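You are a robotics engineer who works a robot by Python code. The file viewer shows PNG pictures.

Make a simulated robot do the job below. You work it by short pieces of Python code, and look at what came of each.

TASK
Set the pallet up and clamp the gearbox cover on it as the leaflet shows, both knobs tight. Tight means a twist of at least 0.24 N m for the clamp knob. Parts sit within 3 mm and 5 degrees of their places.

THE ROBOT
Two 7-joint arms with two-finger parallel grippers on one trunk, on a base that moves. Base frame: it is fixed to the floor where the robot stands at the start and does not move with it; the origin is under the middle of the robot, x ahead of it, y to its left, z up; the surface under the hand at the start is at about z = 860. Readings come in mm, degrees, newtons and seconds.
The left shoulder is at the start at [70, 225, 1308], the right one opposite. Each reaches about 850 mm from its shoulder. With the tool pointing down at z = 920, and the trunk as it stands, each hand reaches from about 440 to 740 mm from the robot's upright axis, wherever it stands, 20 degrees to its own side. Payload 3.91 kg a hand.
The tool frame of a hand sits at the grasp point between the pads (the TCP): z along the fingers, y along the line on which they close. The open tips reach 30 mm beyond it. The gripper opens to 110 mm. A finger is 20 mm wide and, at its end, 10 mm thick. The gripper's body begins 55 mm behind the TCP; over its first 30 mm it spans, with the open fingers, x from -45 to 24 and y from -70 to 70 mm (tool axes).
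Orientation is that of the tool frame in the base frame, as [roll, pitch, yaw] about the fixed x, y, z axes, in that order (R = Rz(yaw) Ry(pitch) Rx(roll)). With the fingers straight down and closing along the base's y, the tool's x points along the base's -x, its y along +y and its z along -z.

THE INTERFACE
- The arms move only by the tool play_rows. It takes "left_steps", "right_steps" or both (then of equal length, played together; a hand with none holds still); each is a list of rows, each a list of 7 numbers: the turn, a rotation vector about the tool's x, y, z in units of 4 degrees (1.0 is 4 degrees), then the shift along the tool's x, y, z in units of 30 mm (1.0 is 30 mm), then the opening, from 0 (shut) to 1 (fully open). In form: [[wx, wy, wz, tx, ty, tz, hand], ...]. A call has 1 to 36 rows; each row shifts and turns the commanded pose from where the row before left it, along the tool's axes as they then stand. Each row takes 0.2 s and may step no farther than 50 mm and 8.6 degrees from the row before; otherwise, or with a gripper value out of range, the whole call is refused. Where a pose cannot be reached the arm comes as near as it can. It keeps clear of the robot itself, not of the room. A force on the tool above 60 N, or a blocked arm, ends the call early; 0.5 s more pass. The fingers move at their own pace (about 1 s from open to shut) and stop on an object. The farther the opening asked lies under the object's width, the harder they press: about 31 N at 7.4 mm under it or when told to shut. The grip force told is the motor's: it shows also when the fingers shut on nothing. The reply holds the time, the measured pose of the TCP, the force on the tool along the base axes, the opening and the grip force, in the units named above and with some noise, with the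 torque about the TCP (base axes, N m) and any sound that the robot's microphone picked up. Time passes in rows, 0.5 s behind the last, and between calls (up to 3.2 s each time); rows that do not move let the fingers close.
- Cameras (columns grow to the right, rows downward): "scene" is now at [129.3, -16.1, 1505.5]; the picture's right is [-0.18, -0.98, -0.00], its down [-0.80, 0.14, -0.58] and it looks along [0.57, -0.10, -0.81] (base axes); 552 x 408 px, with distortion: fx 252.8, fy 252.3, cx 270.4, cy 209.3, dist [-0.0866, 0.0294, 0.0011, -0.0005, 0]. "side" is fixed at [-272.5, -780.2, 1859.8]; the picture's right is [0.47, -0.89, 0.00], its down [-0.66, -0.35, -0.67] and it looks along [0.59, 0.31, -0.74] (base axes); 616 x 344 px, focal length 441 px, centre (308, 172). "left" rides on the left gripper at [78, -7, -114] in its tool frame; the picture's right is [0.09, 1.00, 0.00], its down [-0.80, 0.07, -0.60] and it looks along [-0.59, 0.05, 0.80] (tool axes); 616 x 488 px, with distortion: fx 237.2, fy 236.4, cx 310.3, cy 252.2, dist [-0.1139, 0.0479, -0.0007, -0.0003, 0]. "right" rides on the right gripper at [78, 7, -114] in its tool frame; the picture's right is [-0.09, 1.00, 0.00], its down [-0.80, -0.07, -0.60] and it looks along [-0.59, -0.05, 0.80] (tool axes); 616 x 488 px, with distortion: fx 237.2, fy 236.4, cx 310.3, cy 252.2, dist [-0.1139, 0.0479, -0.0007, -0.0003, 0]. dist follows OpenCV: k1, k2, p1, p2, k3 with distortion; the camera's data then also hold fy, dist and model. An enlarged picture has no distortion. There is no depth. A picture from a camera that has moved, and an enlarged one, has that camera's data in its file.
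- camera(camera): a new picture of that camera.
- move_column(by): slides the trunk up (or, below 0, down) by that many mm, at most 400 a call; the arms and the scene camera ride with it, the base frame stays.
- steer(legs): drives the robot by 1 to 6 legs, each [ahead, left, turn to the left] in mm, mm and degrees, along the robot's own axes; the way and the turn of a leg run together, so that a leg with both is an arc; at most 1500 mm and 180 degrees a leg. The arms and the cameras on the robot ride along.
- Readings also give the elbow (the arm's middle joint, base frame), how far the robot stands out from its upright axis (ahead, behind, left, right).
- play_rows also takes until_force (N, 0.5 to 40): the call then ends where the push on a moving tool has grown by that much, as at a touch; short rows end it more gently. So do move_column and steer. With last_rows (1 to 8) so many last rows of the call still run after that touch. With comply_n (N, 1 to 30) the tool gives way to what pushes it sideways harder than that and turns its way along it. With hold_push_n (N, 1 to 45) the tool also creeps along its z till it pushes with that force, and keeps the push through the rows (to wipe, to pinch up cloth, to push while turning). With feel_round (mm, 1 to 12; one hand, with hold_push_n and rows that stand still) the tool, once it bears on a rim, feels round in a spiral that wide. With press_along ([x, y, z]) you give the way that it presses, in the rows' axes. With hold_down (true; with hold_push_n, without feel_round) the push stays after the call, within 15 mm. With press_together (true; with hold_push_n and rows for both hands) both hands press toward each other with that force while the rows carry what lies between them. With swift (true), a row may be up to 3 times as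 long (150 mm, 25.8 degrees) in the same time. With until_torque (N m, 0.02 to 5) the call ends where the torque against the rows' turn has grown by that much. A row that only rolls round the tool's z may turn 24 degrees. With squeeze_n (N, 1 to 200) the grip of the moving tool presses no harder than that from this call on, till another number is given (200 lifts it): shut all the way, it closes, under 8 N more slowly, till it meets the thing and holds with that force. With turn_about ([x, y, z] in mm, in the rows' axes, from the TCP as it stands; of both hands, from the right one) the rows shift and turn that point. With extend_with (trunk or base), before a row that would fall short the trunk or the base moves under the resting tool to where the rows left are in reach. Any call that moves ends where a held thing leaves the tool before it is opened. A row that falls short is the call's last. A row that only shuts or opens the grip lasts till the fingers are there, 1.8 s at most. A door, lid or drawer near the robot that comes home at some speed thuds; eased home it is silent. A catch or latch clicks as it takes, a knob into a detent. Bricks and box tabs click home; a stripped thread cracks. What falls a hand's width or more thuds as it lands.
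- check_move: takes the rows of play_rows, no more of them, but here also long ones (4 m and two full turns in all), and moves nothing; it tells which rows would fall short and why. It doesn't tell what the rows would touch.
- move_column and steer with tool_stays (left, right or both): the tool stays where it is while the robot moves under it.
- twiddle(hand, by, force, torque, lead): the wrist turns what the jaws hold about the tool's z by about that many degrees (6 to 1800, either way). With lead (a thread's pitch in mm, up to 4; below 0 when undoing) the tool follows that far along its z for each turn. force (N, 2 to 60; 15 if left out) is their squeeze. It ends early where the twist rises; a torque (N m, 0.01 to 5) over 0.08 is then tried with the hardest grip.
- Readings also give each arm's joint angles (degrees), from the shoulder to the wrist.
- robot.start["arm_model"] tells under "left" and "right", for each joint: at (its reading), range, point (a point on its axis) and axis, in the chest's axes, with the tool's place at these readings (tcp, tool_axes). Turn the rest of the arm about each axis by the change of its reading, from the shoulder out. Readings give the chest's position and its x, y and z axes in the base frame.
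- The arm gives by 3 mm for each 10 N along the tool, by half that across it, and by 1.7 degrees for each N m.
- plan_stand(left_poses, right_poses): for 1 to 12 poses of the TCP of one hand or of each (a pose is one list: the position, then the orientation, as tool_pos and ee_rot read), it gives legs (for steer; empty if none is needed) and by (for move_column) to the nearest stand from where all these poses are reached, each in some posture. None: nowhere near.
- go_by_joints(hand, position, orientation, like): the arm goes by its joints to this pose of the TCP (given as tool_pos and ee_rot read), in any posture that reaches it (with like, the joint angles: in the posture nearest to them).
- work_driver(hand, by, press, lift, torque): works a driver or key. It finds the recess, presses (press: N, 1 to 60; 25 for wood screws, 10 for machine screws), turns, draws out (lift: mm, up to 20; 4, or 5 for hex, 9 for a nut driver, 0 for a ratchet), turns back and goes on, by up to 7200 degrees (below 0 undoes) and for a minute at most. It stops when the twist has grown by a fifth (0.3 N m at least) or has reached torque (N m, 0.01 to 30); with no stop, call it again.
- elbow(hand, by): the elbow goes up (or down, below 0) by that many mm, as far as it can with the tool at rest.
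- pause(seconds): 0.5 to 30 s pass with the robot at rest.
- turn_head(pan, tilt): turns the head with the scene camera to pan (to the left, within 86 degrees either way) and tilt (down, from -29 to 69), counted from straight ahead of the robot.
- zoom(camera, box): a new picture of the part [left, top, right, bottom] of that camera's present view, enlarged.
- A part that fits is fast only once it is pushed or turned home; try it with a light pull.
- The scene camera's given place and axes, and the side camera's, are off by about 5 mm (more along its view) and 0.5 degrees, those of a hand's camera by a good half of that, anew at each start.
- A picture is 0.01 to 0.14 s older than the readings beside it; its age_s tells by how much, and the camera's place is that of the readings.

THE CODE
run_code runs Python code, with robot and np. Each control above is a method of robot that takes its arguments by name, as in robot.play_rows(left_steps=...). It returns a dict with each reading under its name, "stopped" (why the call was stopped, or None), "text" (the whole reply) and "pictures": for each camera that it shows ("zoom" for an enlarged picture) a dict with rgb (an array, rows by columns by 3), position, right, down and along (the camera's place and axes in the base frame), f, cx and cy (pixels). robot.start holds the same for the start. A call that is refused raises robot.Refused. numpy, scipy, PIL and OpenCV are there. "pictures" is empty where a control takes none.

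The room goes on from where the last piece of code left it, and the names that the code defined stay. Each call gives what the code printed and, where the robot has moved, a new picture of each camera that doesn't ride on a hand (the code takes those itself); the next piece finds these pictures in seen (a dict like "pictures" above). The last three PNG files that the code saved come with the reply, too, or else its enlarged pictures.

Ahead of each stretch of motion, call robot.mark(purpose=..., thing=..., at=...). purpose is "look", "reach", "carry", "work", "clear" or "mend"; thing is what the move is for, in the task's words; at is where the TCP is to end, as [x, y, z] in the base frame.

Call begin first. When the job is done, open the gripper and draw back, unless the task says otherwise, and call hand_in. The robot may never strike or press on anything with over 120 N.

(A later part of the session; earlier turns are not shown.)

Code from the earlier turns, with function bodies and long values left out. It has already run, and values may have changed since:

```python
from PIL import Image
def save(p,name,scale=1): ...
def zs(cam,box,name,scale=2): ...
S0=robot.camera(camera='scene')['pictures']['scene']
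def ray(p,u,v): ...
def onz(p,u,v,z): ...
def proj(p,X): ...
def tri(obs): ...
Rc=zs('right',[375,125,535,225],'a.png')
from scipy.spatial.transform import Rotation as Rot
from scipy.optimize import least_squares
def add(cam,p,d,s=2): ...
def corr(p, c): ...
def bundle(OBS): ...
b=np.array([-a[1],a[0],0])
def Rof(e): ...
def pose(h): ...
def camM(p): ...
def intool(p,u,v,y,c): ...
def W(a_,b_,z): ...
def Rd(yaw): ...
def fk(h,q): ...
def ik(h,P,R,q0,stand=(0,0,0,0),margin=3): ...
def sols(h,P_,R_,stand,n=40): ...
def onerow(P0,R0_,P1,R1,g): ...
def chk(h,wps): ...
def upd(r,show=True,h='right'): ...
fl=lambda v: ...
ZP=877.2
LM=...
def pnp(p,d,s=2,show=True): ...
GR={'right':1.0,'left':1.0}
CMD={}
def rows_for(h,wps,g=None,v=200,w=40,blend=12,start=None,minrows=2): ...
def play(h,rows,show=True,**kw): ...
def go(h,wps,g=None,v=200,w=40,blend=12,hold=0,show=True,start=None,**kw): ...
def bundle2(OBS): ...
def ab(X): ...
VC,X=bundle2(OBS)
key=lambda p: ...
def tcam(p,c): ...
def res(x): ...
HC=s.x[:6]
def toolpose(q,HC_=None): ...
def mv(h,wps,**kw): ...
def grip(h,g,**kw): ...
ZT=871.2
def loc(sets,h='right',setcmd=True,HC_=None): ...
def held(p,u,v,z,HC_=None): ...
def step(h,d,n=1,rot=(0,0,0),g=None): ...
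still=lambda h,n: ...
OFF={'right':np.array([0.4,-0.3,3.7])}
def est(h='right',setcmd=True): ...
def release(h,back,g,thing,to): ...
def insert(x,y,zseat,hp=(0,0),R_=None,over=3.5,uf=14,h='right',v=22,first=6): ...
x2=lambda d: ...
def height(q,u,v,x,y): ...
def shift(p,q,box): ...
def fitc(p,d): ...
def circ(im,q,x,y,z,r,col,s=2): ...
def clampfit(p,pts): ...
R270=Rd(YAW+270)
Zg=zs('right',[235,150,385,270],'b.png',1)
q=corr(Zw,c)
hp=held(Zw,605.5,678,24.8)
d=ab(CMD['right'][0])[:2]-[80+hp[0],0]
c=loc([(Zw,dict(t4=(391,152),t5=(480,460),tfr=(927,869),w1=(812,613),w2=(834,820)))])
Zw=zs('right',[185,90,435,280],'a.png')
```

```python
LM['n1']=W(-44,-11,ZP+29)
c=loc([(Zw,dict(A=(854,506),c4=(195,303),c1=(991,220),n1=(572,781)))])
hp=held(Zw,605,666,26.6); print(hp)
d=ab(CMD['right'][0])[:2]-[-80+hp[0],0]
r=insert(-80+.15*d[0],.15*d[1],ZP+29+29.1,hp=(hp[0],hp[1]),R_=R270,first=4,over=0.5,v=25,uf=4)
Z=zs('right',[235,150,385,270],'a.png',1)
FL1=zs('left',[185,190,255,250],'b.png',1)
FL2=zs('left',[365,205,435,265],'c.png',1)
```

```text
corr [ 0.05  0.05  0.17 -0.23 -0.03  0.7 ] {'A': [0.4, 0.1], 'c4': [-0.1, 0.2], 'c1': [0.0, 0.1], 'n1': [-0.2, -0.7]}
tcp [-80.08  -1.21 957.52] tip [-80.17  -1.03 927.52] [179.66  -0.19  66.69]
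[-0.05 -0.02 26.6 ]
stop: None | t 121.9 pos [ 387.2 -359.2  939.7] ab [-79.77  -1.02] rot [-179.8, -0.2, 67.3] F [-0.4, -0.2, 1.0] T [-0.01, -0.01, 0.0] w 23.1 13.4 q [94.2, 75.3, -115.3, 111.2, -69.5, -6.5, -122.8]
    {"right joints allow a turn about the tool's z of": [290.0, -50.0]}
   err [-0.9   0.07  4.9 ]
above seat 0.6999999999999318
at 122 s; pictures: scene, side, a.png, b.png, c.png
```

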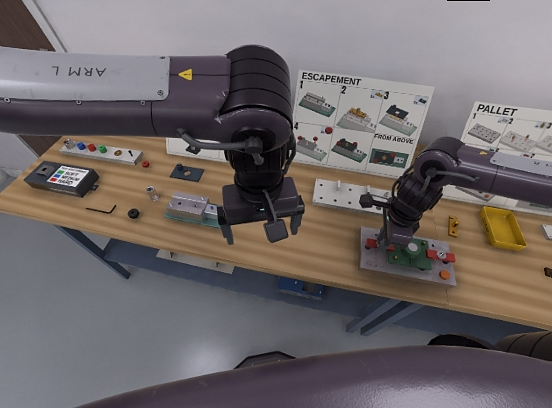

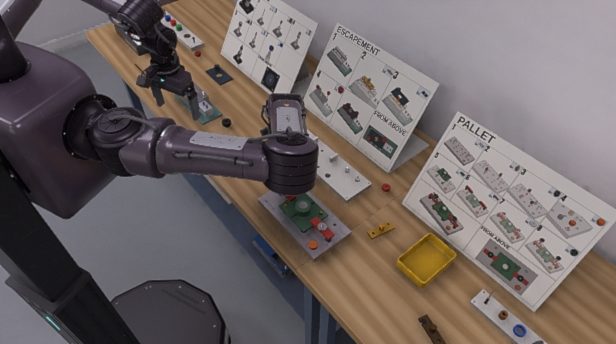

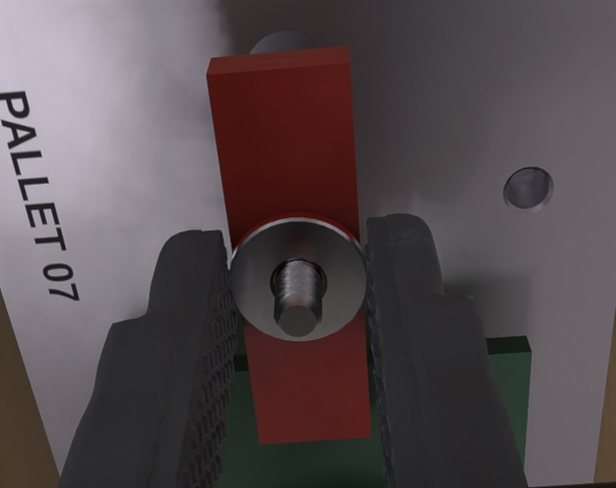

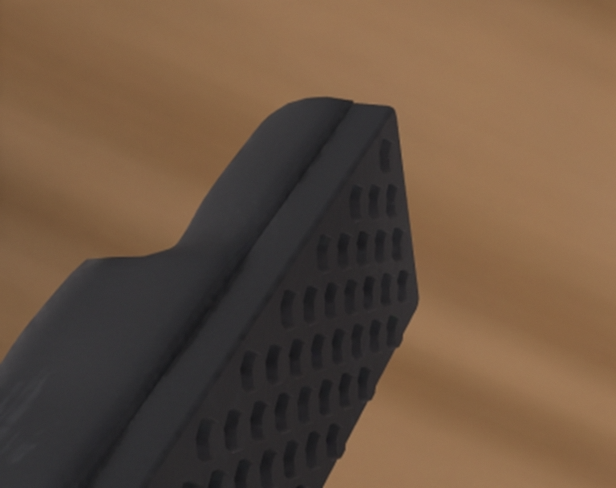

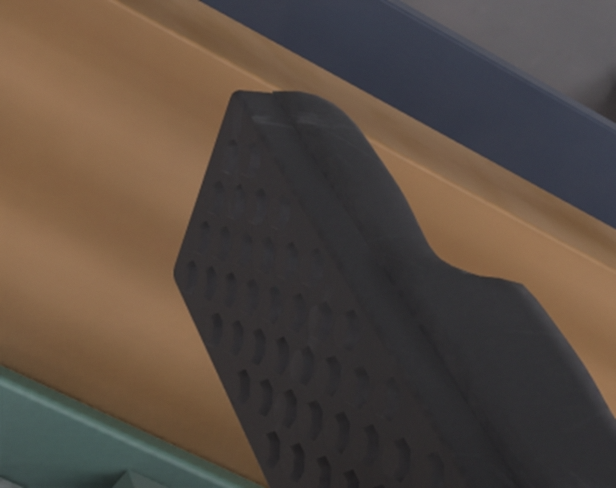

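```python
Ml=np.array([[0.0882,-0.8008,-0.5923],[0.9961,0.0705,0.0529],[-0.0006,-0.5947,0.8039]])
Mr=camM(tcam(FL1,np.zeros(6))); U,_,Vt=np.linalg.svd(Ml); Ml=U@Vt
h0=np.r_[np.degrees(Rot.from_matrix(Mr.T@Ml).as_rotvec()),Mr.T@np.array([0,-14,0.])]
fol=[(FL1,395.5,105.5,1,-1,110.2),(FL1,420,301,-1,-1,110.2),(FL2,233,90,1,1,110.2),(FL2,172.5,273,-1,1,110.2)]
def fitL(fol):
    s=least_squares(lambda x:np.r_[np.concatenate([proj(tcam(p,x),[sx*9.6,sy*(w_/2+.57),30])-[u,v] for p,u,v,sx,sy,w_ in fol]),(x-h0)[:3]/.1],h0); print(s.fun,tcam(FL1,s.x)['position']); return s.x
HL=fitL(fol)
Sk=zs('scene',[113,198,153,228],'a.png',1)
qr=corr(Rc,VC[key(Rc)])
print('plate',ab(onz(qr,1062/2,746/2,858)),ab(onz(qr,1232/2,565/2,858)),ab(onz(qr,1232/2,815/2,864)),'knob',ab(LM['kn1']))
print('dia',np.linalg.norm(onz(qr,945/2,690/2,877.8)-onz(qr,1072/2,645/2,877.8)))
K2=onz(corr(S0,VC[key(S0)]),133,212,877.8); print(K2,ab(K2))
chk('left',[(np.array([K2[0],K2[1],990]),Rd(265)),(np.array([K2[0],K2[1],898]),Rd(270))])
chk('right',[(W(-80,0,990),R270),(W(-461.5,42,990),R270),(W(-461.5,42,898),R270)])
qL=np.array([95,20,-115,70,-70,10,0.])
for stand in [(0,0,-45,0),(20,-120,-30,0),(-20,-200,-23,0),(-20,-200,-10,0)]:
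    print(stand,np.array([stand[0],stand[1],0])@b,[ (ik('left',W(-80,0,z),Rd(270),np.array([95,20,-115,70,-70,10,-120.]),stand)) for z in (940,990)])
```

```text
[ 0.3   0.36 -0.39  0.35  0.09 -0.34 -0.03 -0.39 -0.02  0.13 -1.44] [  80.58   -7.71 -116.73]
plate [-516.32   58.51  858.  ] [-515.8     1.59  858.  ] [-576.71   59.62  864.  ] knob [-461.53   42.12  877.83]
dia 30.694140356508232
[639.64 322.14 877.8 ] [-805.6  -34.5  877.8]
every row is in reach
every row is in reach
(0, 0, -45, 0) 0.0 [(array([  86.32,    7.5 , -105.81,   67.04,  -73.76,    3.04,  -74.54]), np.float64(0.001349704625054915)), (array([  91.84,    8.85, -104.11,   71.01,  -77.67,    6.33,  -72.4 ]), np.float64(0.0014882972667913982))]
(20, -120, -30, 0) 65.24606634265457 [(array([  86.78,    6.98, -105.91,   85.42,  -73.65,   -1.71,  -71.37]), np.float64(0.0018655942723328645)), (array([  92.44,    8.1 , -103.16,   89.31,  -77.35,    2.77,  -68.78]), np.float64(0.00200216681625852))]
(-20, -200, -23, 0) 59.63935017937016 [(array([  88.29,   13.26, -107.68,   91.12,  -72.11,   -1.82,  -79.19]), np.float64(0.001773443320147234)), (array([  93.86,   14.49, -104.83,   94.98,  -76.01,    2.73,  -76.68]), np.float64(0.0019075774749563574))]
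(-20, -200, -10, 0) 59.63935017937016 [(array([  87.21,   -4.83, -107.21,   76.33,  -72.99,    1.45,  -88.23]), np.float64(0.0011715498936731984)), (array([  92.84,   -3.6 , -103.94,   80.23,  -76.68,    5.38,  -85.91]), np.float64(0.0012734771083876659))]
at 122 s; pictures: scene, side, a.png
```

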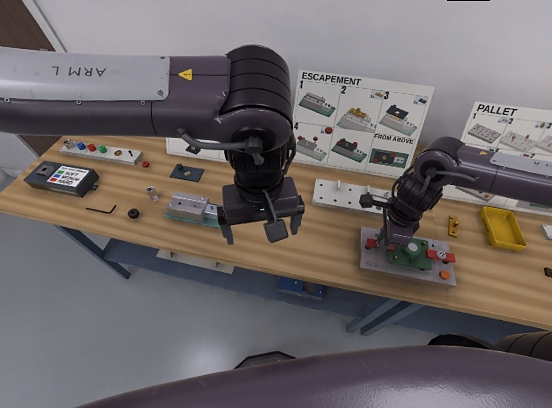

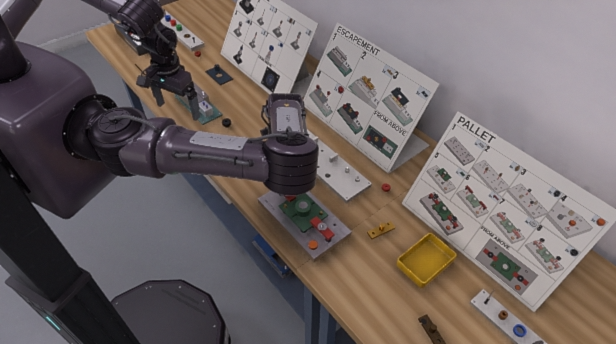

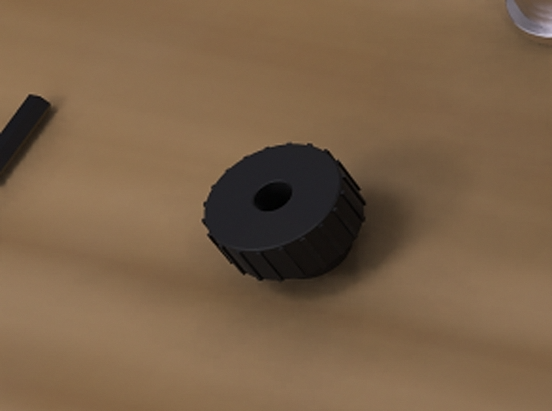

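```python
release('right',0,48,'second washer',W(-80,0,940))
K1=LM['kn1'].copy()
OFF['left']=np.array([0,0,3.7]); CMD['left']=(pose('left')[0]-OFF['left'],Rof([180,0,180]))
RL=Rd(270)
wr=[(W(-80,0,976),R270),(np.array([*K1[:2],976]),R270),(np.array([*K1[:2],928]),R270)]
wl=[(np.array([*K2[:2],1000]),Rd(264)),(np.array([*K2[:2],932]),RL)]
n=max(len(rows_for('right',wr,v=190,start=CMD['right'])),len(rows_for('left',wl,v=190,start=CMD['left'])))
rr=rows_for('right',wr,v=190,start=CMD['right'],minrows=n,blend=9); rl=rows_for('left',wl,g=48,v=190,start=CMD['left'],minrows=n,blend=15)
t=robot.check_move(left_steps=rl,right_steps=rr)['text']; print(n,t)
if t.startswith('every'):
    robot.mark(purpose='reach',thing='both clamp knobs',at=fl([*K1[:2],899]))
    r=robot.play_rows(left_steps=rl,right_steps=rr); upd(r); upd(r,h='left'); GR['left']=48/110; CMD['right']=wr[-1]; CMD['left']=wl[-1]
    est()
    Zw=zs('right',[215,120,405,270],'a.png',2)
    Zlw=zs('left',[215,120,405,270],'b.png',2)
```

```text
stop: None | t 123.7 pos [ 388.7 -361.2  937.3] ab [-78.51   1.14] rot [-179.7, -0.2, 67.4] F [0.3, -0.1, 1.0] T [0.02, 0.02, 0.02] w 48.2 0.1 q [94.0, 75.2, -115.3, 111.0, -69.4, -6.4, -123.0]
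    {'left_mean force': [-0.09, -0.1, -0.1], 'right_mean force': [0.12, -0.1, 0.52], "right joints allow a turn about the tool's z of": [290.0, -50.0]}
16 every row is in reach
stop: None | t 128.0 pos [572.6 -23.  933.3] ab [-461.66   38.47] rot [-179.8, -0.1, 67.4] F [0.3, 0.3, 0.6] T [-0.02, -0.02, 0.0] w 48.2 0.1 q [89.7, 1.0, -116.1, 55.2, -67.6, 14.3, -100.2]
    {"left joints allow a turn about the tool's z of": [30.0, -360.0], "right joints allow a turn about the tool's z of": [290.0, -90.0]}
stop: None | t 128.0 pos [638.2 324.2 937.2] ab [-806.93  -36.64] rot [179.7, -0.2, -90.2] F [0.5, 0.8, 0.2] T [0.01, 0.02, 0.02] w 48.5 0.1 q [92.2, 22.2, -132.5, 42.3, -60.3, 31.0, -152.4]
    {"left joints allow a turn about the tool's z of": [30.0, -360.0], "right joints allow a turn about the tool's z of": [290.0, -90.0]}
est cam [-463.2    39.29  930.18] read [-461.78   37.98  929.6 ] cmd [-461.53   42.12  928.  ] [-179.91   -0.03   67.21]
at 128 s; pictures: scene, side, a.png, b.png
```

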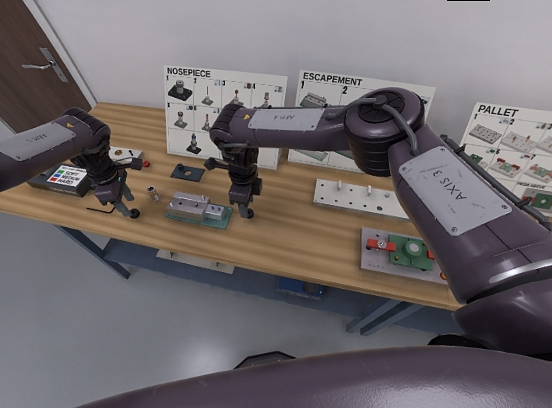

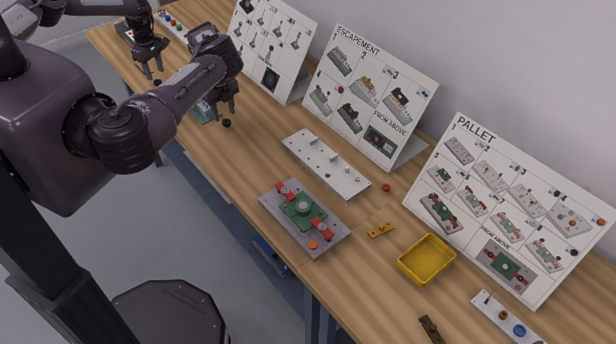

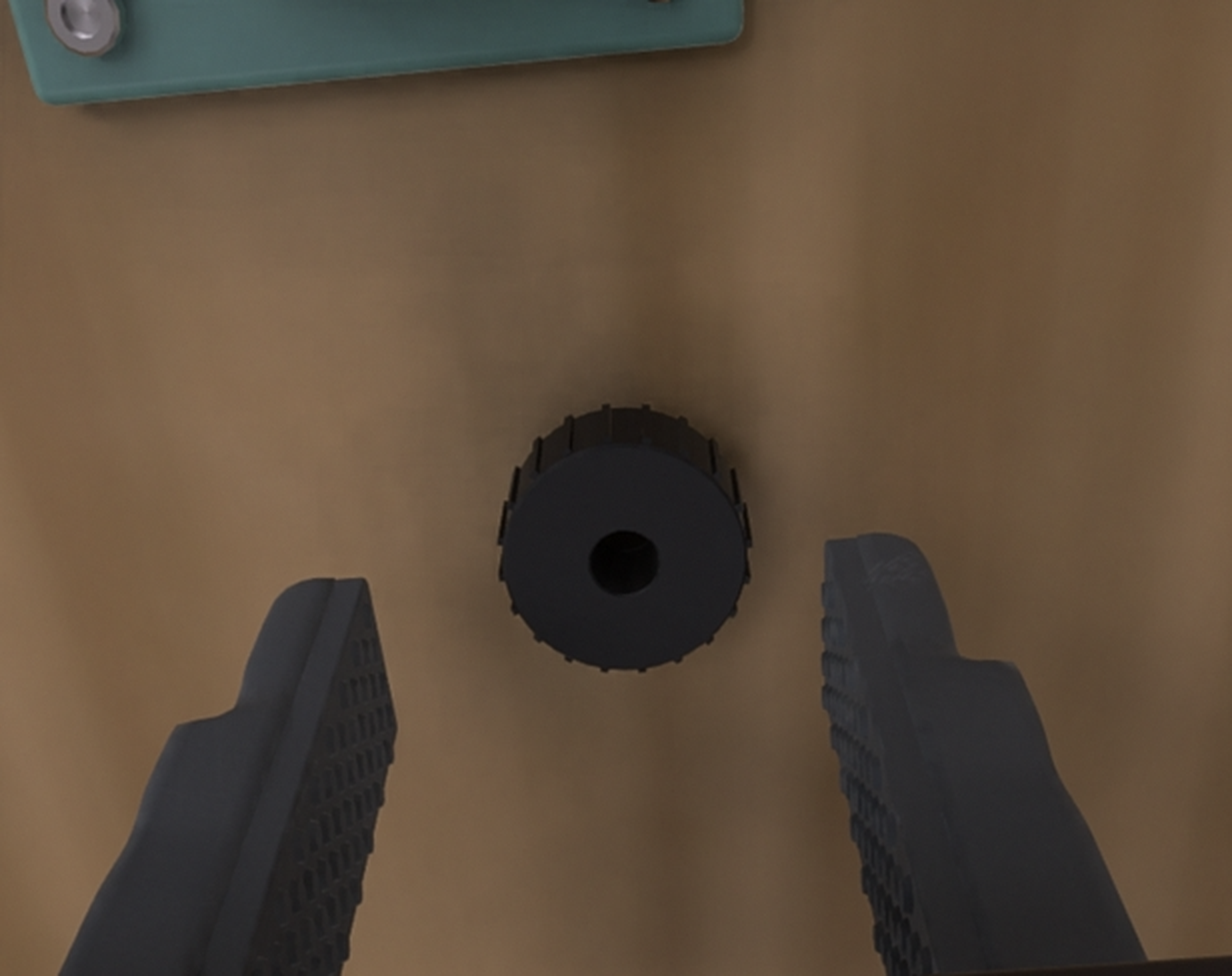

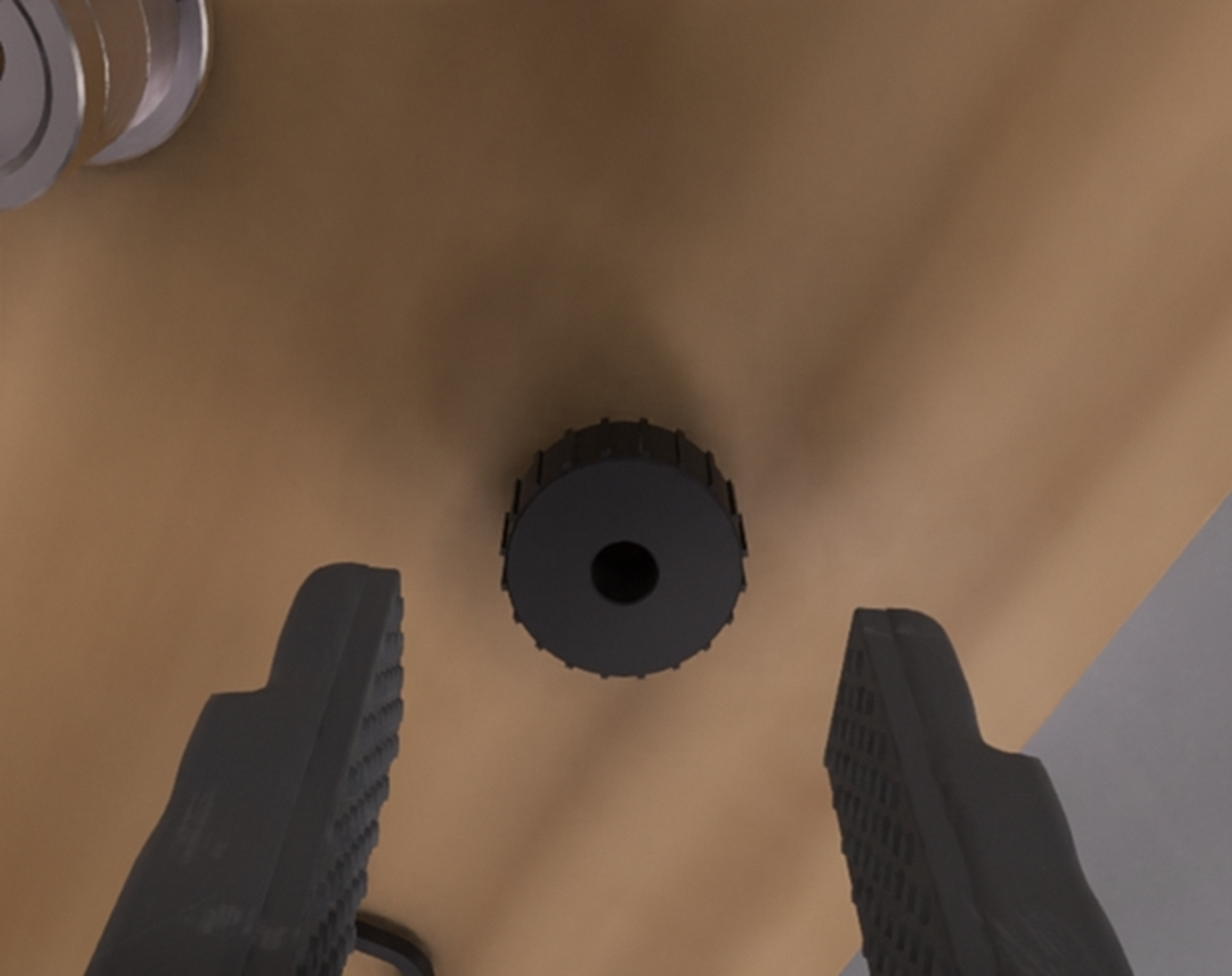

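```python
fol2=fol+[(Zlw,399/2,570/2,1,-1,48.5),(Zlw,855/2,608/2,1,1,48.5),(Zlw,825/2,762/2,-1,1,48.5)]
HL=fitL(fol2)
for nm,p,H_,hc,l,r_,z0 in (('R',Zw,HC,(624,563.5),(503,562),(746,556),CMD['right'][0][2]-877.6),('L',Zlw,HL,(624.5,573),(507,570),(742,574),937.2-3.7-877.6)):
    for z in (z0-2,z0,z0+2): print(nm,held(p,*hc,z,H_),np.linalg.norm(held(p,*l,z,H_)-held(p,*r_,z,H_)))
Dk2=zs('side',[140,65,180,95],'a.png',1); Dk1=zs('side',[207,107,247,137],'b.png',1)
```

```text
[ 0.12  0.7  -0.58  0.72  0.23  0.27  0.07  0.24  1.33 -0.47 -0.45 -0.58 -0.59 -4.01  0.07  0.06 -1.57] [  80.58   -7.68 -116.68]
R [-0.7   2.51 50.29] 29.84483433746317
R [-1.63  2.44 52.29] 30.202292797541688
R [-2.56  2.37 54.29] 30.55975125762021
L [ 0.05  0.39 53.9 ] 29.644239232855792
L [-0.89  0.49 55.9 ] 29.991805081965747
L [-1.84  0.58 57.9 ] 30.339370931075702
at 128 s; pictures: a.png, b.png
```

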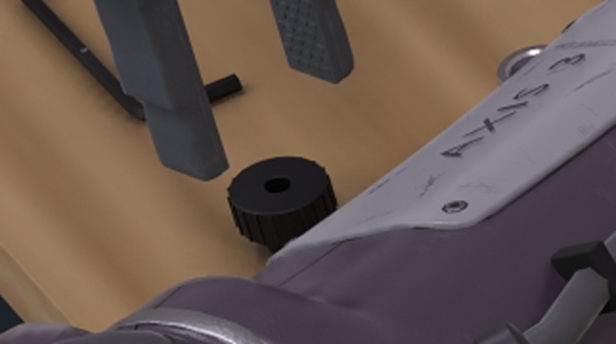

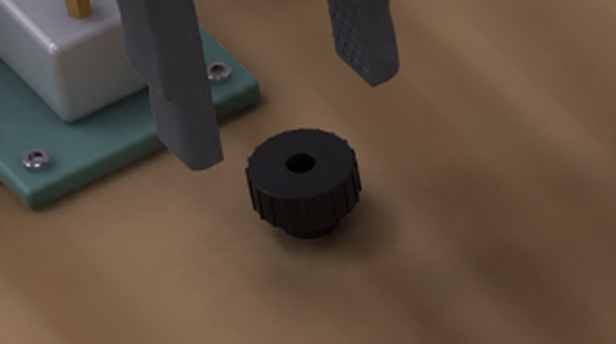

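```python
CMD['left']=(pose('left')[0]-OFF['left'],Rot.from_matrix([pose('left')[1],RL]).mean().as_matrix())
tg={}
for h,v,R_ in (('right',[-1.1,2.4,51.2],R270),('left',[-.9,.5,55.9],RL)):
    Kt=CMD[h][0]+CMD[h][1]@v; tg[h]=(Kt+[0,0,16],R_); print(h,Kt)
rr=rows_for('right',[tg['right']],v=70,start=CMD['right'],minrows=5); rl=rows_for('left',[tg['left']],v=70,start=CMD['left'],minrows=5)
r=robot.play_rows(left_steps=rl,right_steps=rr); upd(r); upd(r,h='left'); CMD.update(tg)
r=robot.play_rows(left_steps=[[0]*7],right_steps=[[0]*7],squeeze_n=200); upd(r); upd(r,h='left'); GR.update(left=0.,right=0.)
Zk=zs('right',[250,175,370,270],'a.png',1)
Zlk=zs('left',[250,175,370,270],'b.png',1)
```

```text
right [574.8  -24.19 878.68]
left [637.55 325.   877.6 ]
stop: None | t 129.4 pos [574.6 -25.4 897.4] ab [-460.23   41.24] rot [-179.8, -0.1, 67.4] F [0.4, -0.1, -0.2] T [0.03, 0.0, 0.02] w 48.2 0.0 q [85.6, -1.3, -118.5, 49.7, -64.6, 14.3, -101.9]
    {"left joints allow a turn about the tool's z of": [30.0, -350.0], "right joints allow a turn about the tool's z of": [360.0, -90.0]}
stop: None | t 129.4 pos [637.  323.1 896. ] ab [-805.45  -37.31] rot [-180.0, 0.0, -90.0] F [-0.8, -0.3, 0.6] T [-0.01, -0.01, 0.02] w 48.5 0.1 q [86.6, 20.1, -133.3, 37.4, -56.4, 31.2, -151.6]
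    {"left joints allow a turn about the tool's z of": [30.0, -350.0], "right joints allow a turn about the tool's z of": [360.0, -90.0]}
stop: None | t 130.5 pos [574.8 -24.9 897.6] ab [-460.77   41.23] rot [-179.7, 0.1, 67.3] F [-0.6, -0.1, 0.3] T [0.02, 0.0, 0.04] w 30.7 31.1 q [85.6, -1.6, -118.6, 49.3, -64.8, 14.6, -102.0]
    {'left_mean force': [-0.41, 0.09, 0.1], 'right_mean force': [0.03, -0.28, 0.16], "left joints allow a turn about the tool's z of": [30.0, -350.0], "right joints allow a turn about the tool's z of": [360.0, -90.0]}
stop: None | t 130.5 pos [637.8 323.  896.9] ab [-805.67  -36.54] rot [179.9, 0.1, -90.1] F [0.8, 0.3, 0.3] T [0.01, 0.02, -0.01] w 30.1 31.0 q [86.5, 19.7, -133.6, 36.8, -56.5, 31.6, -151.8]
    {'left_mean force': [-0.41, 0.09, 0.1], 'right_mean force': [0.03, -0.28, 0.16], "left joints allow a turn about the tool's z of": [30.0, -350.0], "right joints allow a turn about the tool's z of": [360.0, -90.0]}
at 131 s; pictures: scene, side, a.png, b.png
```

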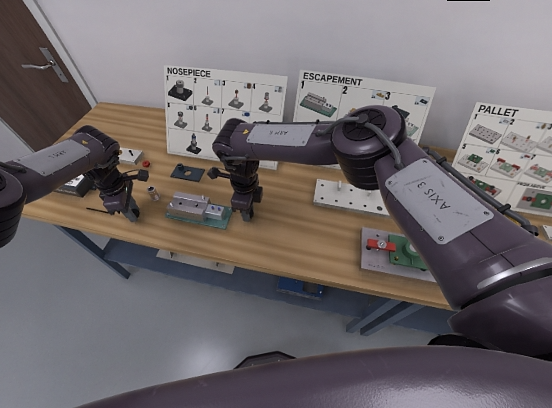

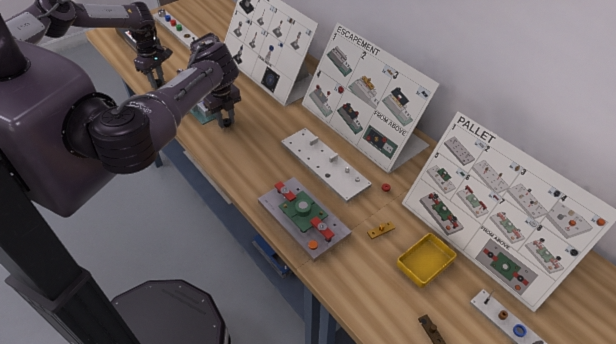

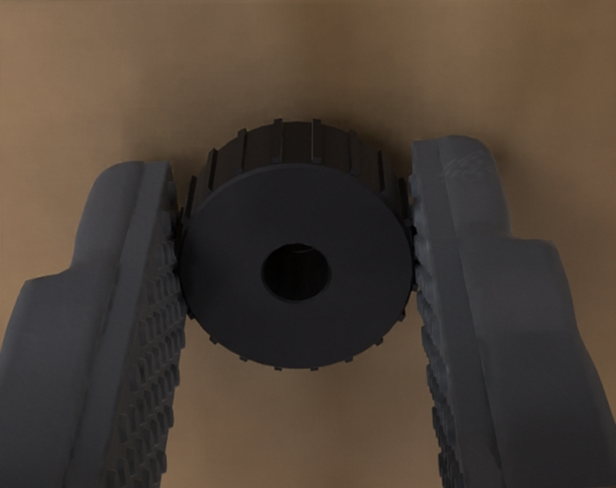

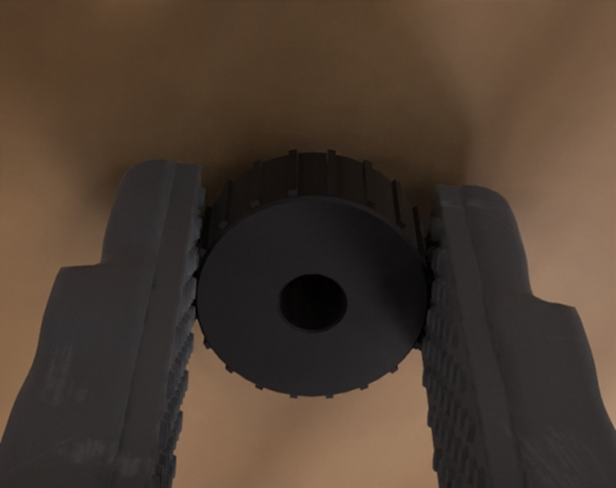

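```python
def knobfit(p,H_,rim,hole):
    def f(x):
        return np.r_[[np.linalg.norm(held(p,2*u,2*v,x[2],H_)[:2]-x[:2])-15 for u,v in rim],held(p,2*hole[0],2*hole[1],x[2],H_)[:2]-x[:2]]
    s=least_squares(f,[0,0,16]); print('knob in tool',s.x,s.fun); return s.x
kr=knobfit(Zk,HC,[(181,268),(413,262),(296,368),(298,163)],(296,272))
kl=knobfit(Zlk,HL,[(197,300),(427,302),(312,396),(312,195)],(313,302))
P_=CMD['right'][0]; Pl=CMD['left'][0]
wr=[(np.array([*P_[:2],985]),R270),(W(80,0,990),R270),(W(80,0,966),R270)]
wl=[(np.array([*Pl[:2],1005]),RL),(np.array([530,22,1010.]),RL)]
n=len(rows_for('right',wr,v=190,start=CMD['right']))
rr=rows_for('right',wr,v=190,start=CMD['right'],minrows=n,blend=10); rl=rows_for('left',wl,v=190,start=CMD['left'],minrows=n,blend=18)
t=robot.check_move(left_steps=rl,right_steps=rr)['text']; print(n,t)
if t.startswith('every'):
    robot.mark(purpose='carry',thing='both clamp knobs',at=fl(W(80,0,958)))
    r=robot.play_rows(left_steps=rl,right_steps=rr); upd(r); upd(r,h='left'); CMD['right']=wr[-1]; CMD['left']=wl[-1]
    est()
    Zw=zs('right',[185,90,435,280],'a.png',2)
    zs('side',[295,205,345,250],'b.png',1)
```

```text
knob in tool [-0.71  0.09 16.06] [-0.18 -0.09  0.1   0.16 -0.03 -0.1 ]
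knob in tool [-0.78 -0.02 14.52] [-0.13 -0.21  0.14  0.2  -0.05  0.09]
19 every row is in reach
stop: None | t 135.6 pos [ 327.6 -505.6  967.4] ab [78.28  1.24] rot [-179.5, 0.0, 67.4] F [-0.1, -0.3, -0.7] T [-0.02, -0.02, 0.01] w 30.7 30.5 q [100.0, 98.2, -112.9, 104.5, -77.8, -4.6, -151.3]
    {"left joints allow a turn about the tool's z of": [80.0, -290.0], "right joints allow a turn about the tool's z of": [320.0, -20.0]}
stop: None | t 135.6 pos [ 531.    20.4 1013. ] ab [-485.39  -16.77] rot [179.8, 0.2, -90.1] F [-0.2, 1.1, 0.6] T [0.02, 0.0, -0.02] w 30.1 31.2 q [102.2, 7.6, -115.1, 76.2, -70.0, 17.1, -111.1]
    {"left joints allow a turn about the tool's z of": [80.0, -290.0], "right joints allow a turn about the tool's z of": [320.0, -20.0]}
est cam [ 77.32   2.59 964.69] read [ 78.16   0.75 963.7 ] cmd [ 80.  -0. 966.] [-179.77    0.05   67.19]
at 136 s; pictures: scene, side, a.png, b.png
```

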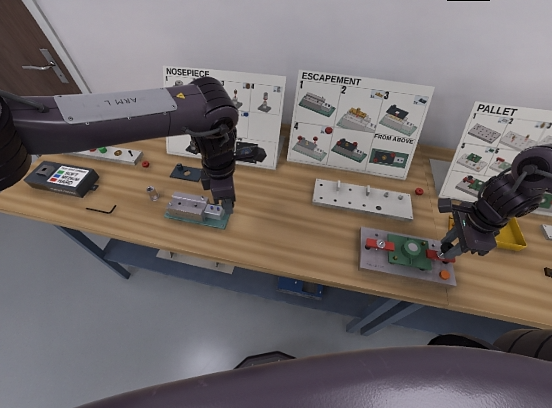

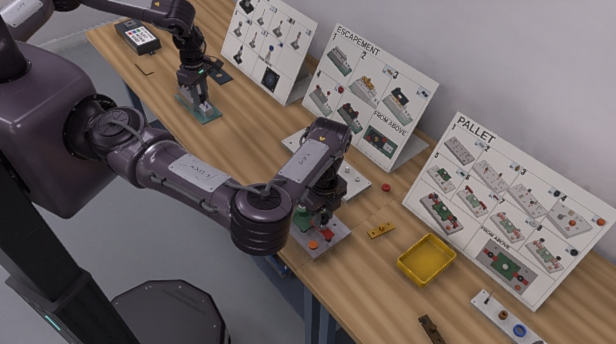

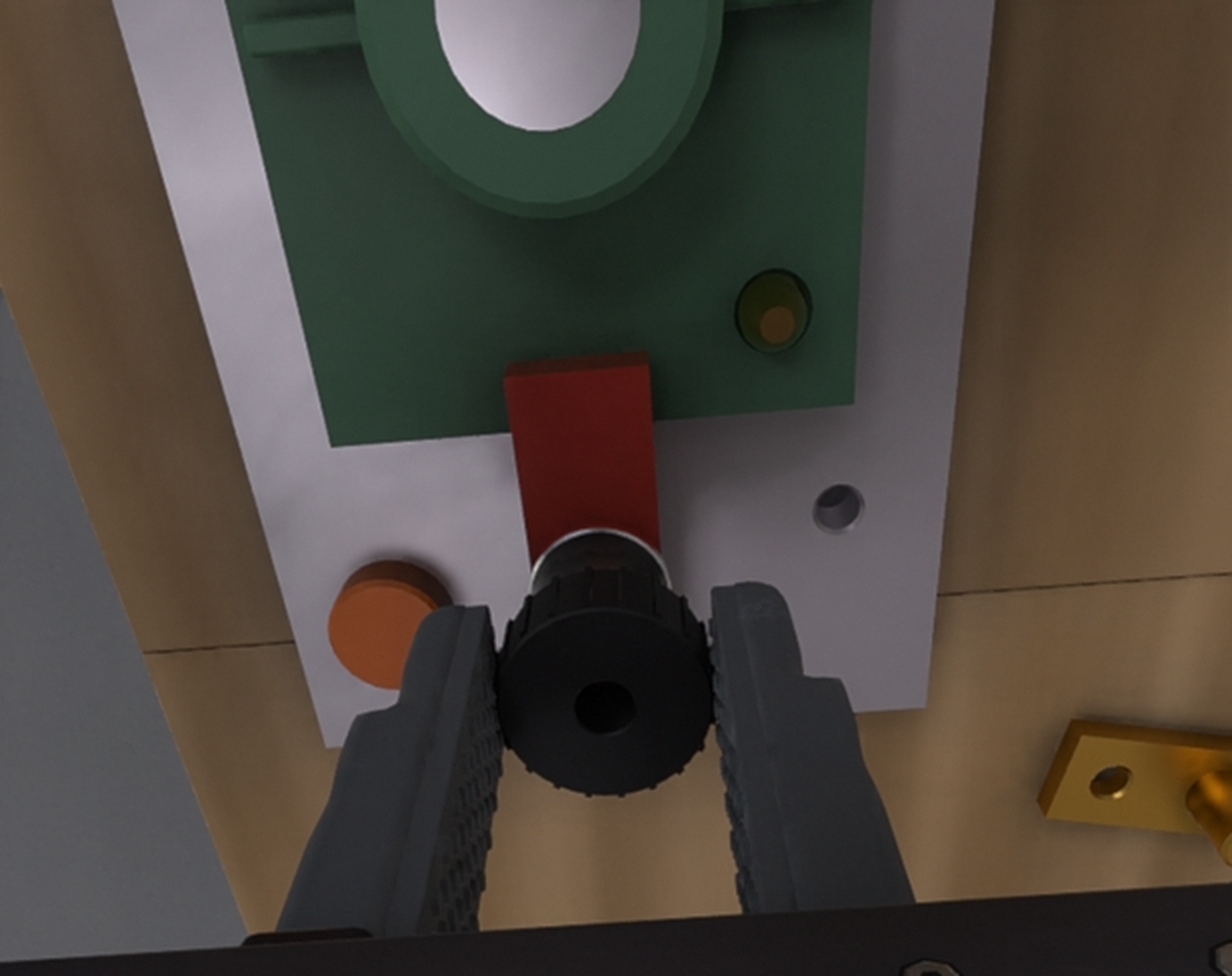

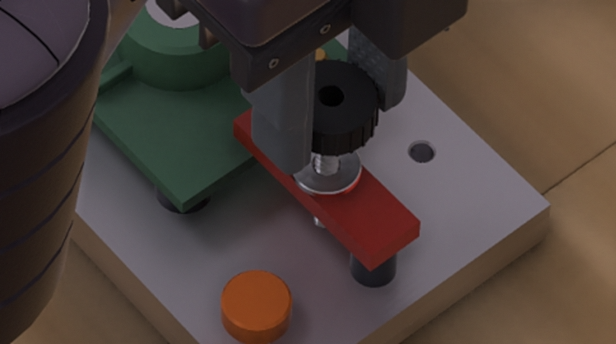

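```python
c=loc([(Zw,dict(K=(838,509),c3=(326,748),c2=(926,707),pH=(777,325)))])
d=ab(CMD['right'][0])[:2]-[80-.7,0]
r=insert(80+.15*d[0],.15*d[1],ZP+31.5+36.3,hp=(-.7,0),R_=R270,first=3,over=0,v=15,uf=5)
zs('side',[300,210,340,245],'b.png',1)
Z=zs('right',[250,175,370,270],'a.png',1)
```

```text
corr [0.03 0.07 0.14 0.49 0.07 1.38] {'K': [0.5, 0.2], 'c3': [-0.0, -0.1], 'c2': [-0.1, -0.1], 'pH': [-0.1, -0.0]}
tcp [ 77.72   1.63 963.1 ] tip [ 77.73   1.5  933.1 ] [-179.76    0.02   67.27]
stop: stopped in row 7 (right hand): the force on the tool changed by as much as was asked; the commanded pose now lies on the row's line, as far along as the tool got | t 137.4 pos [ 327.4 -507.2  956.3] ab [79.84  1.68] rot [-179.9, -0.2, 66.9] F [-0.6, 2.1, 0.6] T [0.07, 0.08, -0.02] w 30.7 30.9 q [98.7, 98.2, -113.8, 104.1, -75.3, -4.7, -151.5]
    {"right joints allow a turn about the tool's z of": [320.0, -20.0], 'stopped in row 7 (right hand)': "the force on the tool changed by as much as was asked; the commanded pose now lies on the row's line, as far along as the tool got"}
   err [ 1.02 -1.27 11.3 ]
above seat 7.599999999999909
at 137 s; pictures: scene, side, b.png, a.png
```

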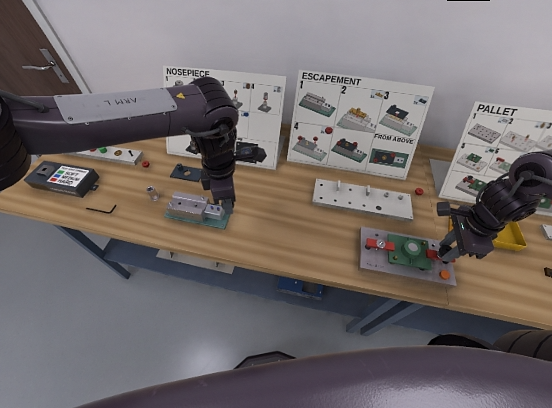

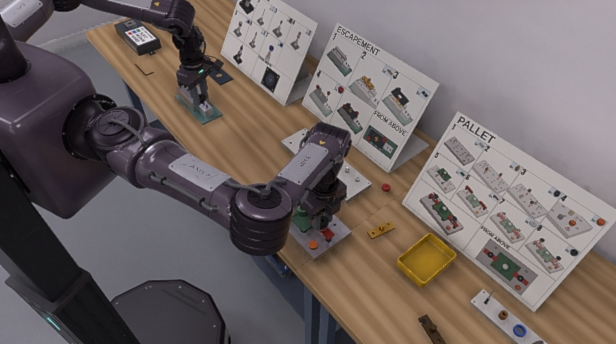

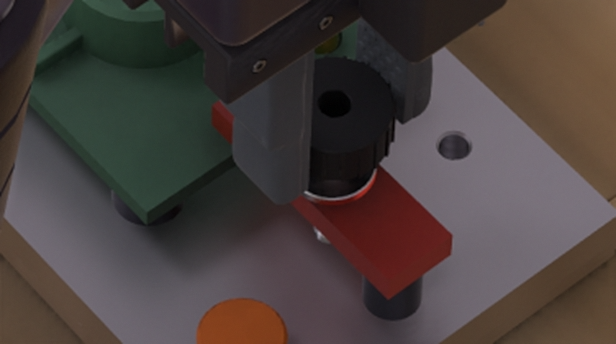

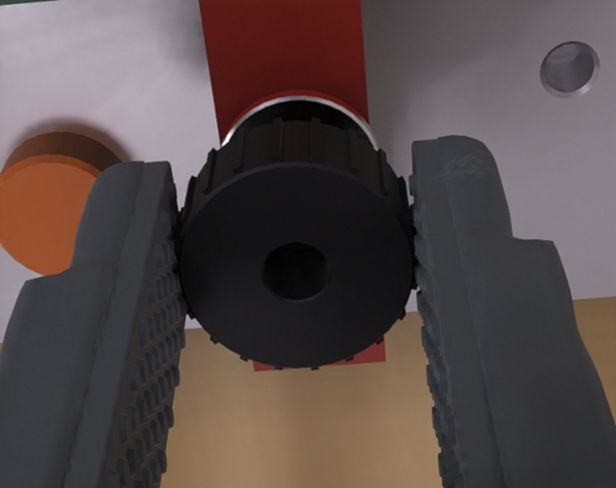

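```python
Za=zs('right',[185,90,435,280],'b.png',1)
robot.mark(purpose='work',thing='clamp knob',at=fl(W(80,0,949)))
r=play('right',step('right',(0,0,0),1,rot=(0,0,8))+step('right',(0,0,0),14,rot=(0,0,292))+still('right',2),hold_push_n=4,until_torque=0.2)
est(setcmd=False)
Zw=zs('right',[185,90,435,280],'a.png',2)
```

```text
stop: None | t 141.2 pos [ 326.3 -507.1  955.6] ab [80.17  0.63] rot [-179.9, -0.2, 127.0] F [-3.1, 3.2, 6.2] T [0.01, 0.06, 0.06] w 30.7 30.8 q [85.7, 97.4, -102.9, 104.1, -73.3, -3.5, 149.1]
    {'left_mean force': [0.11, -0.26, -0.15], 'right_mean force': [-2.87, 3.64, 3.25], "right joints allow a turn about the tool's z of": [20.0, -320.0]}
est cam [ 79.59   0.13 952.94] read [ 80.05   0.14 951.9 ] cmd [ 79.06   0.24 945.  ] [-179.95   -0.05   97.  ]
at 141 s; pictures: scene, side, b.png, a.png
```

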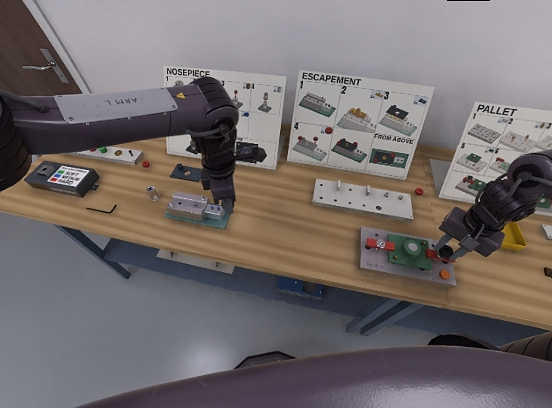

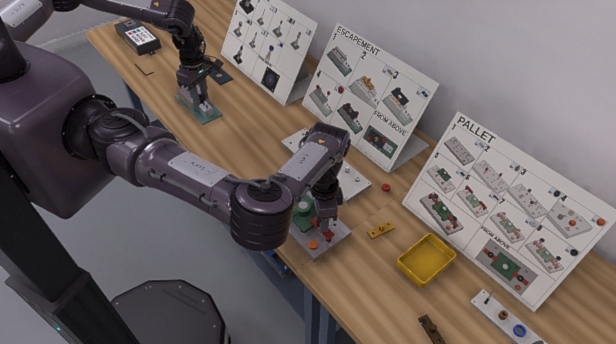

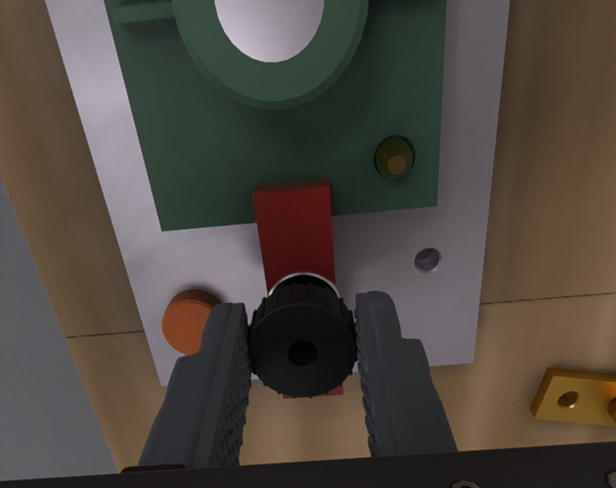

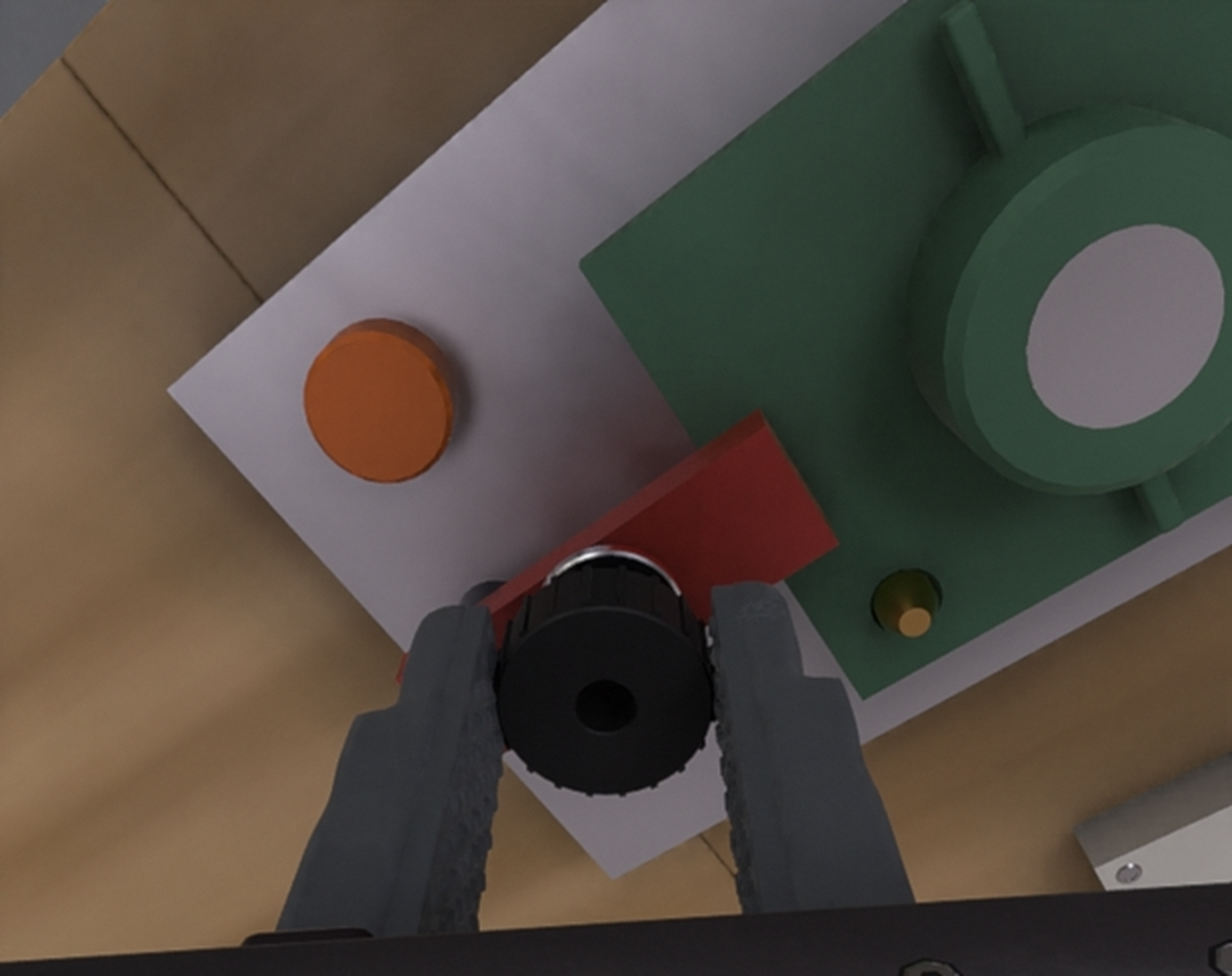

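```python
c=loc([(Za,x2(dict(K=(427.5,260),c3=(162,387),c2=(473.5,362),pH=(397,165.5))))],setcmd=False)
c=loc([(Zw,dict(c3=(167,390),c2=(613,879),pH=(915,622),tnr=(1129,872)))],setcmd=False)
Lq=robot.camera(camera='left')['pictures']['left']; u,v=proj(Lq,W(80,0,915)); print(u,v)
zs('scene',[430,242,458,264],'a.png',1)
zs('side',[303,215,338,245],'b.png',1)
```

```text
corr [-0.06  0.09  0.29  0.02 -0.26  0.25] {'K': [0.5, 0.6], 'c3': [0.0, -0.1], 'c2': [-0.2, -0.1], 'pH': [-0.2, -0.2]}
tcp [ 78.78  -0.41 953.05] tip [ 78.71  -0.32 923.05] [179.83  -0.13  66.66]
corr [-0.24  0.06  0.07  0.58 -1.61  0.11] {'c3': [-0.0, 0.0], 'c2': [0.1, -0.0], 'pH': [-0.0, -0.2], 'tnr': [-0.1, 0.2]}
tcp [ 79.65  -1.24 951.74] tip [ 79.64  -1.19 921.74] [179.92   0.07 126.94]
-43334.68690831025 82362.44452148986
at 141 s; pictures: a.png, b.png
```

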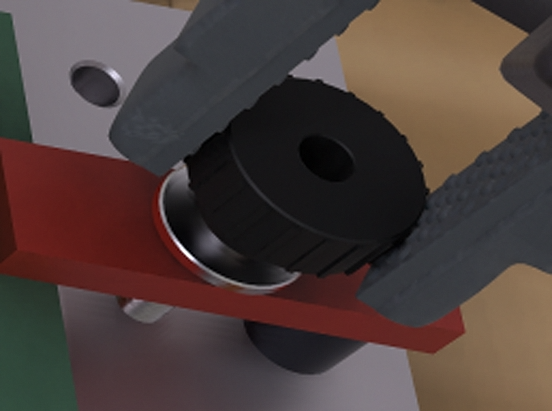

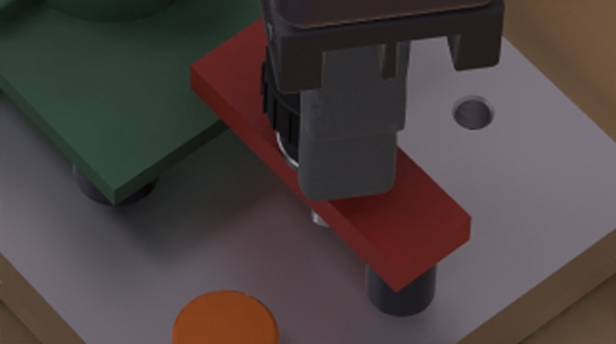

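```python
r=robot.twiddle(hand='right',by=1800,force=15,torque=0.35,lead=1.25); upd(r); print(r['text'][-400:])
zs('scene',[430,242,458,264],'a.png',1)
Zw=zs('right',[185,90,435,280],'b.png',1)
```

```text
stop: the twist at the wrist rose to the torque asked for | t 206.2 pos [ 325.  -506.8  950.7] ab [80.4  -0.69] rot [-179.8, 0.2, -89.5] F [1.0, 0.0, 0.4] T [0.0, -0.01, 0.0] w 48.0 0.1 q [15.9, 101.6, -44.0, 106.4, -60.0, 3.2, 10.8]
    {'left_mean force': [-0.21, -0.24, -0.17], 'right_mean force': [-0.75, -0.13, 0.33], 'fingers rolled': 1170.0, 'strokes': 10}
bow: [70.4, -522.6, 1357.9]
trunk travel left (down, up): [-803.0, 137.0]
robot x, y, heading: [-0.7, 2.3, -0.2]
stands out: [586.0, 265.0, 320.0, 610.0]
chest position: [4.0, -2.4, 1306.9]
chest axes: [[1.0, 0.0002, -0.0038], [-0.0002, 1.0, 0.0022], [0.0038, -0.0022, 1.0]]
head pan, tilt: [-10.2, 54.3]
fingers rolled: 1170.0
strokes: 10
stopped: the twist at the wrist rose to the torque asked for
at 206 s; pictures: scene, side, a.png, b.png
```

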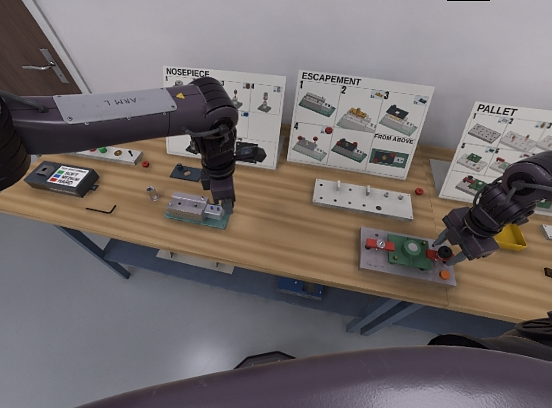

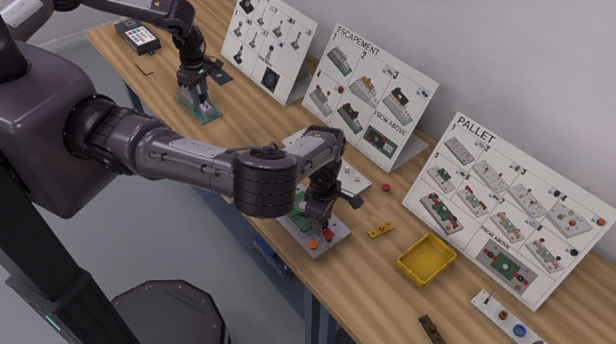

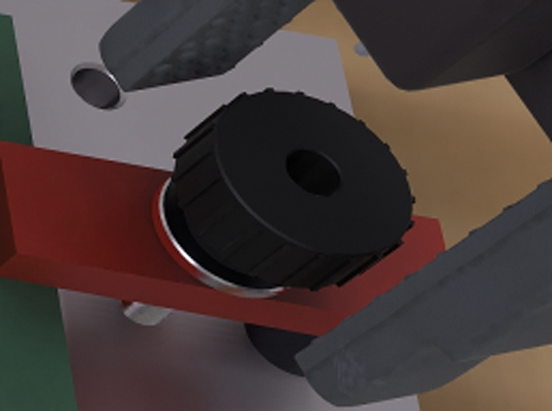

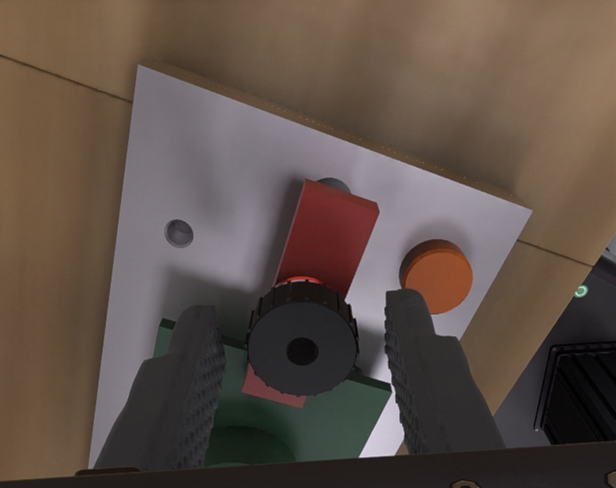

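```python
c=loc([(Zw,x2(dict(K=(179,234),c2=(138,64),c3=(532,210))))])
q=corr(Zw,c); print('knob top',height(q,302.5,351,80,0))
qd=corr(Dk1,VC[key(Dk1)]); X=onz(qd,300.5,162.5,878.5); x_,y_,_=ab(X)
im=np.array(Image.fromarray(Dk1['rgb']).resize((1848,1032),Image.LANCZOS)).astype(float); im=(255*(im/255)**.6).astype(np.uint8)
circ(im,qd,x_,y_,878.5,15,(255,0,0),3); circ(im,qd,x_,y_,878.5-14,15,(255,255,0),3); circ(im,qd,x_,y_,878.5-22,9,(0,255,0),3)
Image.fromarray(im[330:780,650:1200]).save('a.png')
```

```text
corr [-0.03  0.07  0.14  2.24  0.9   2.29] {'K': [-0.3, -0.3], 'c2': [0.1, 0.2], 'c3': [0.1, 0.0]}
tcp [ 79.57   0.1  946.81] tip [ 79.5    0.04 916.81] [179.94   0.16 -89.54]
knob top [79.97  0.1  54.25]
at 206 s; pictures: a.png
```

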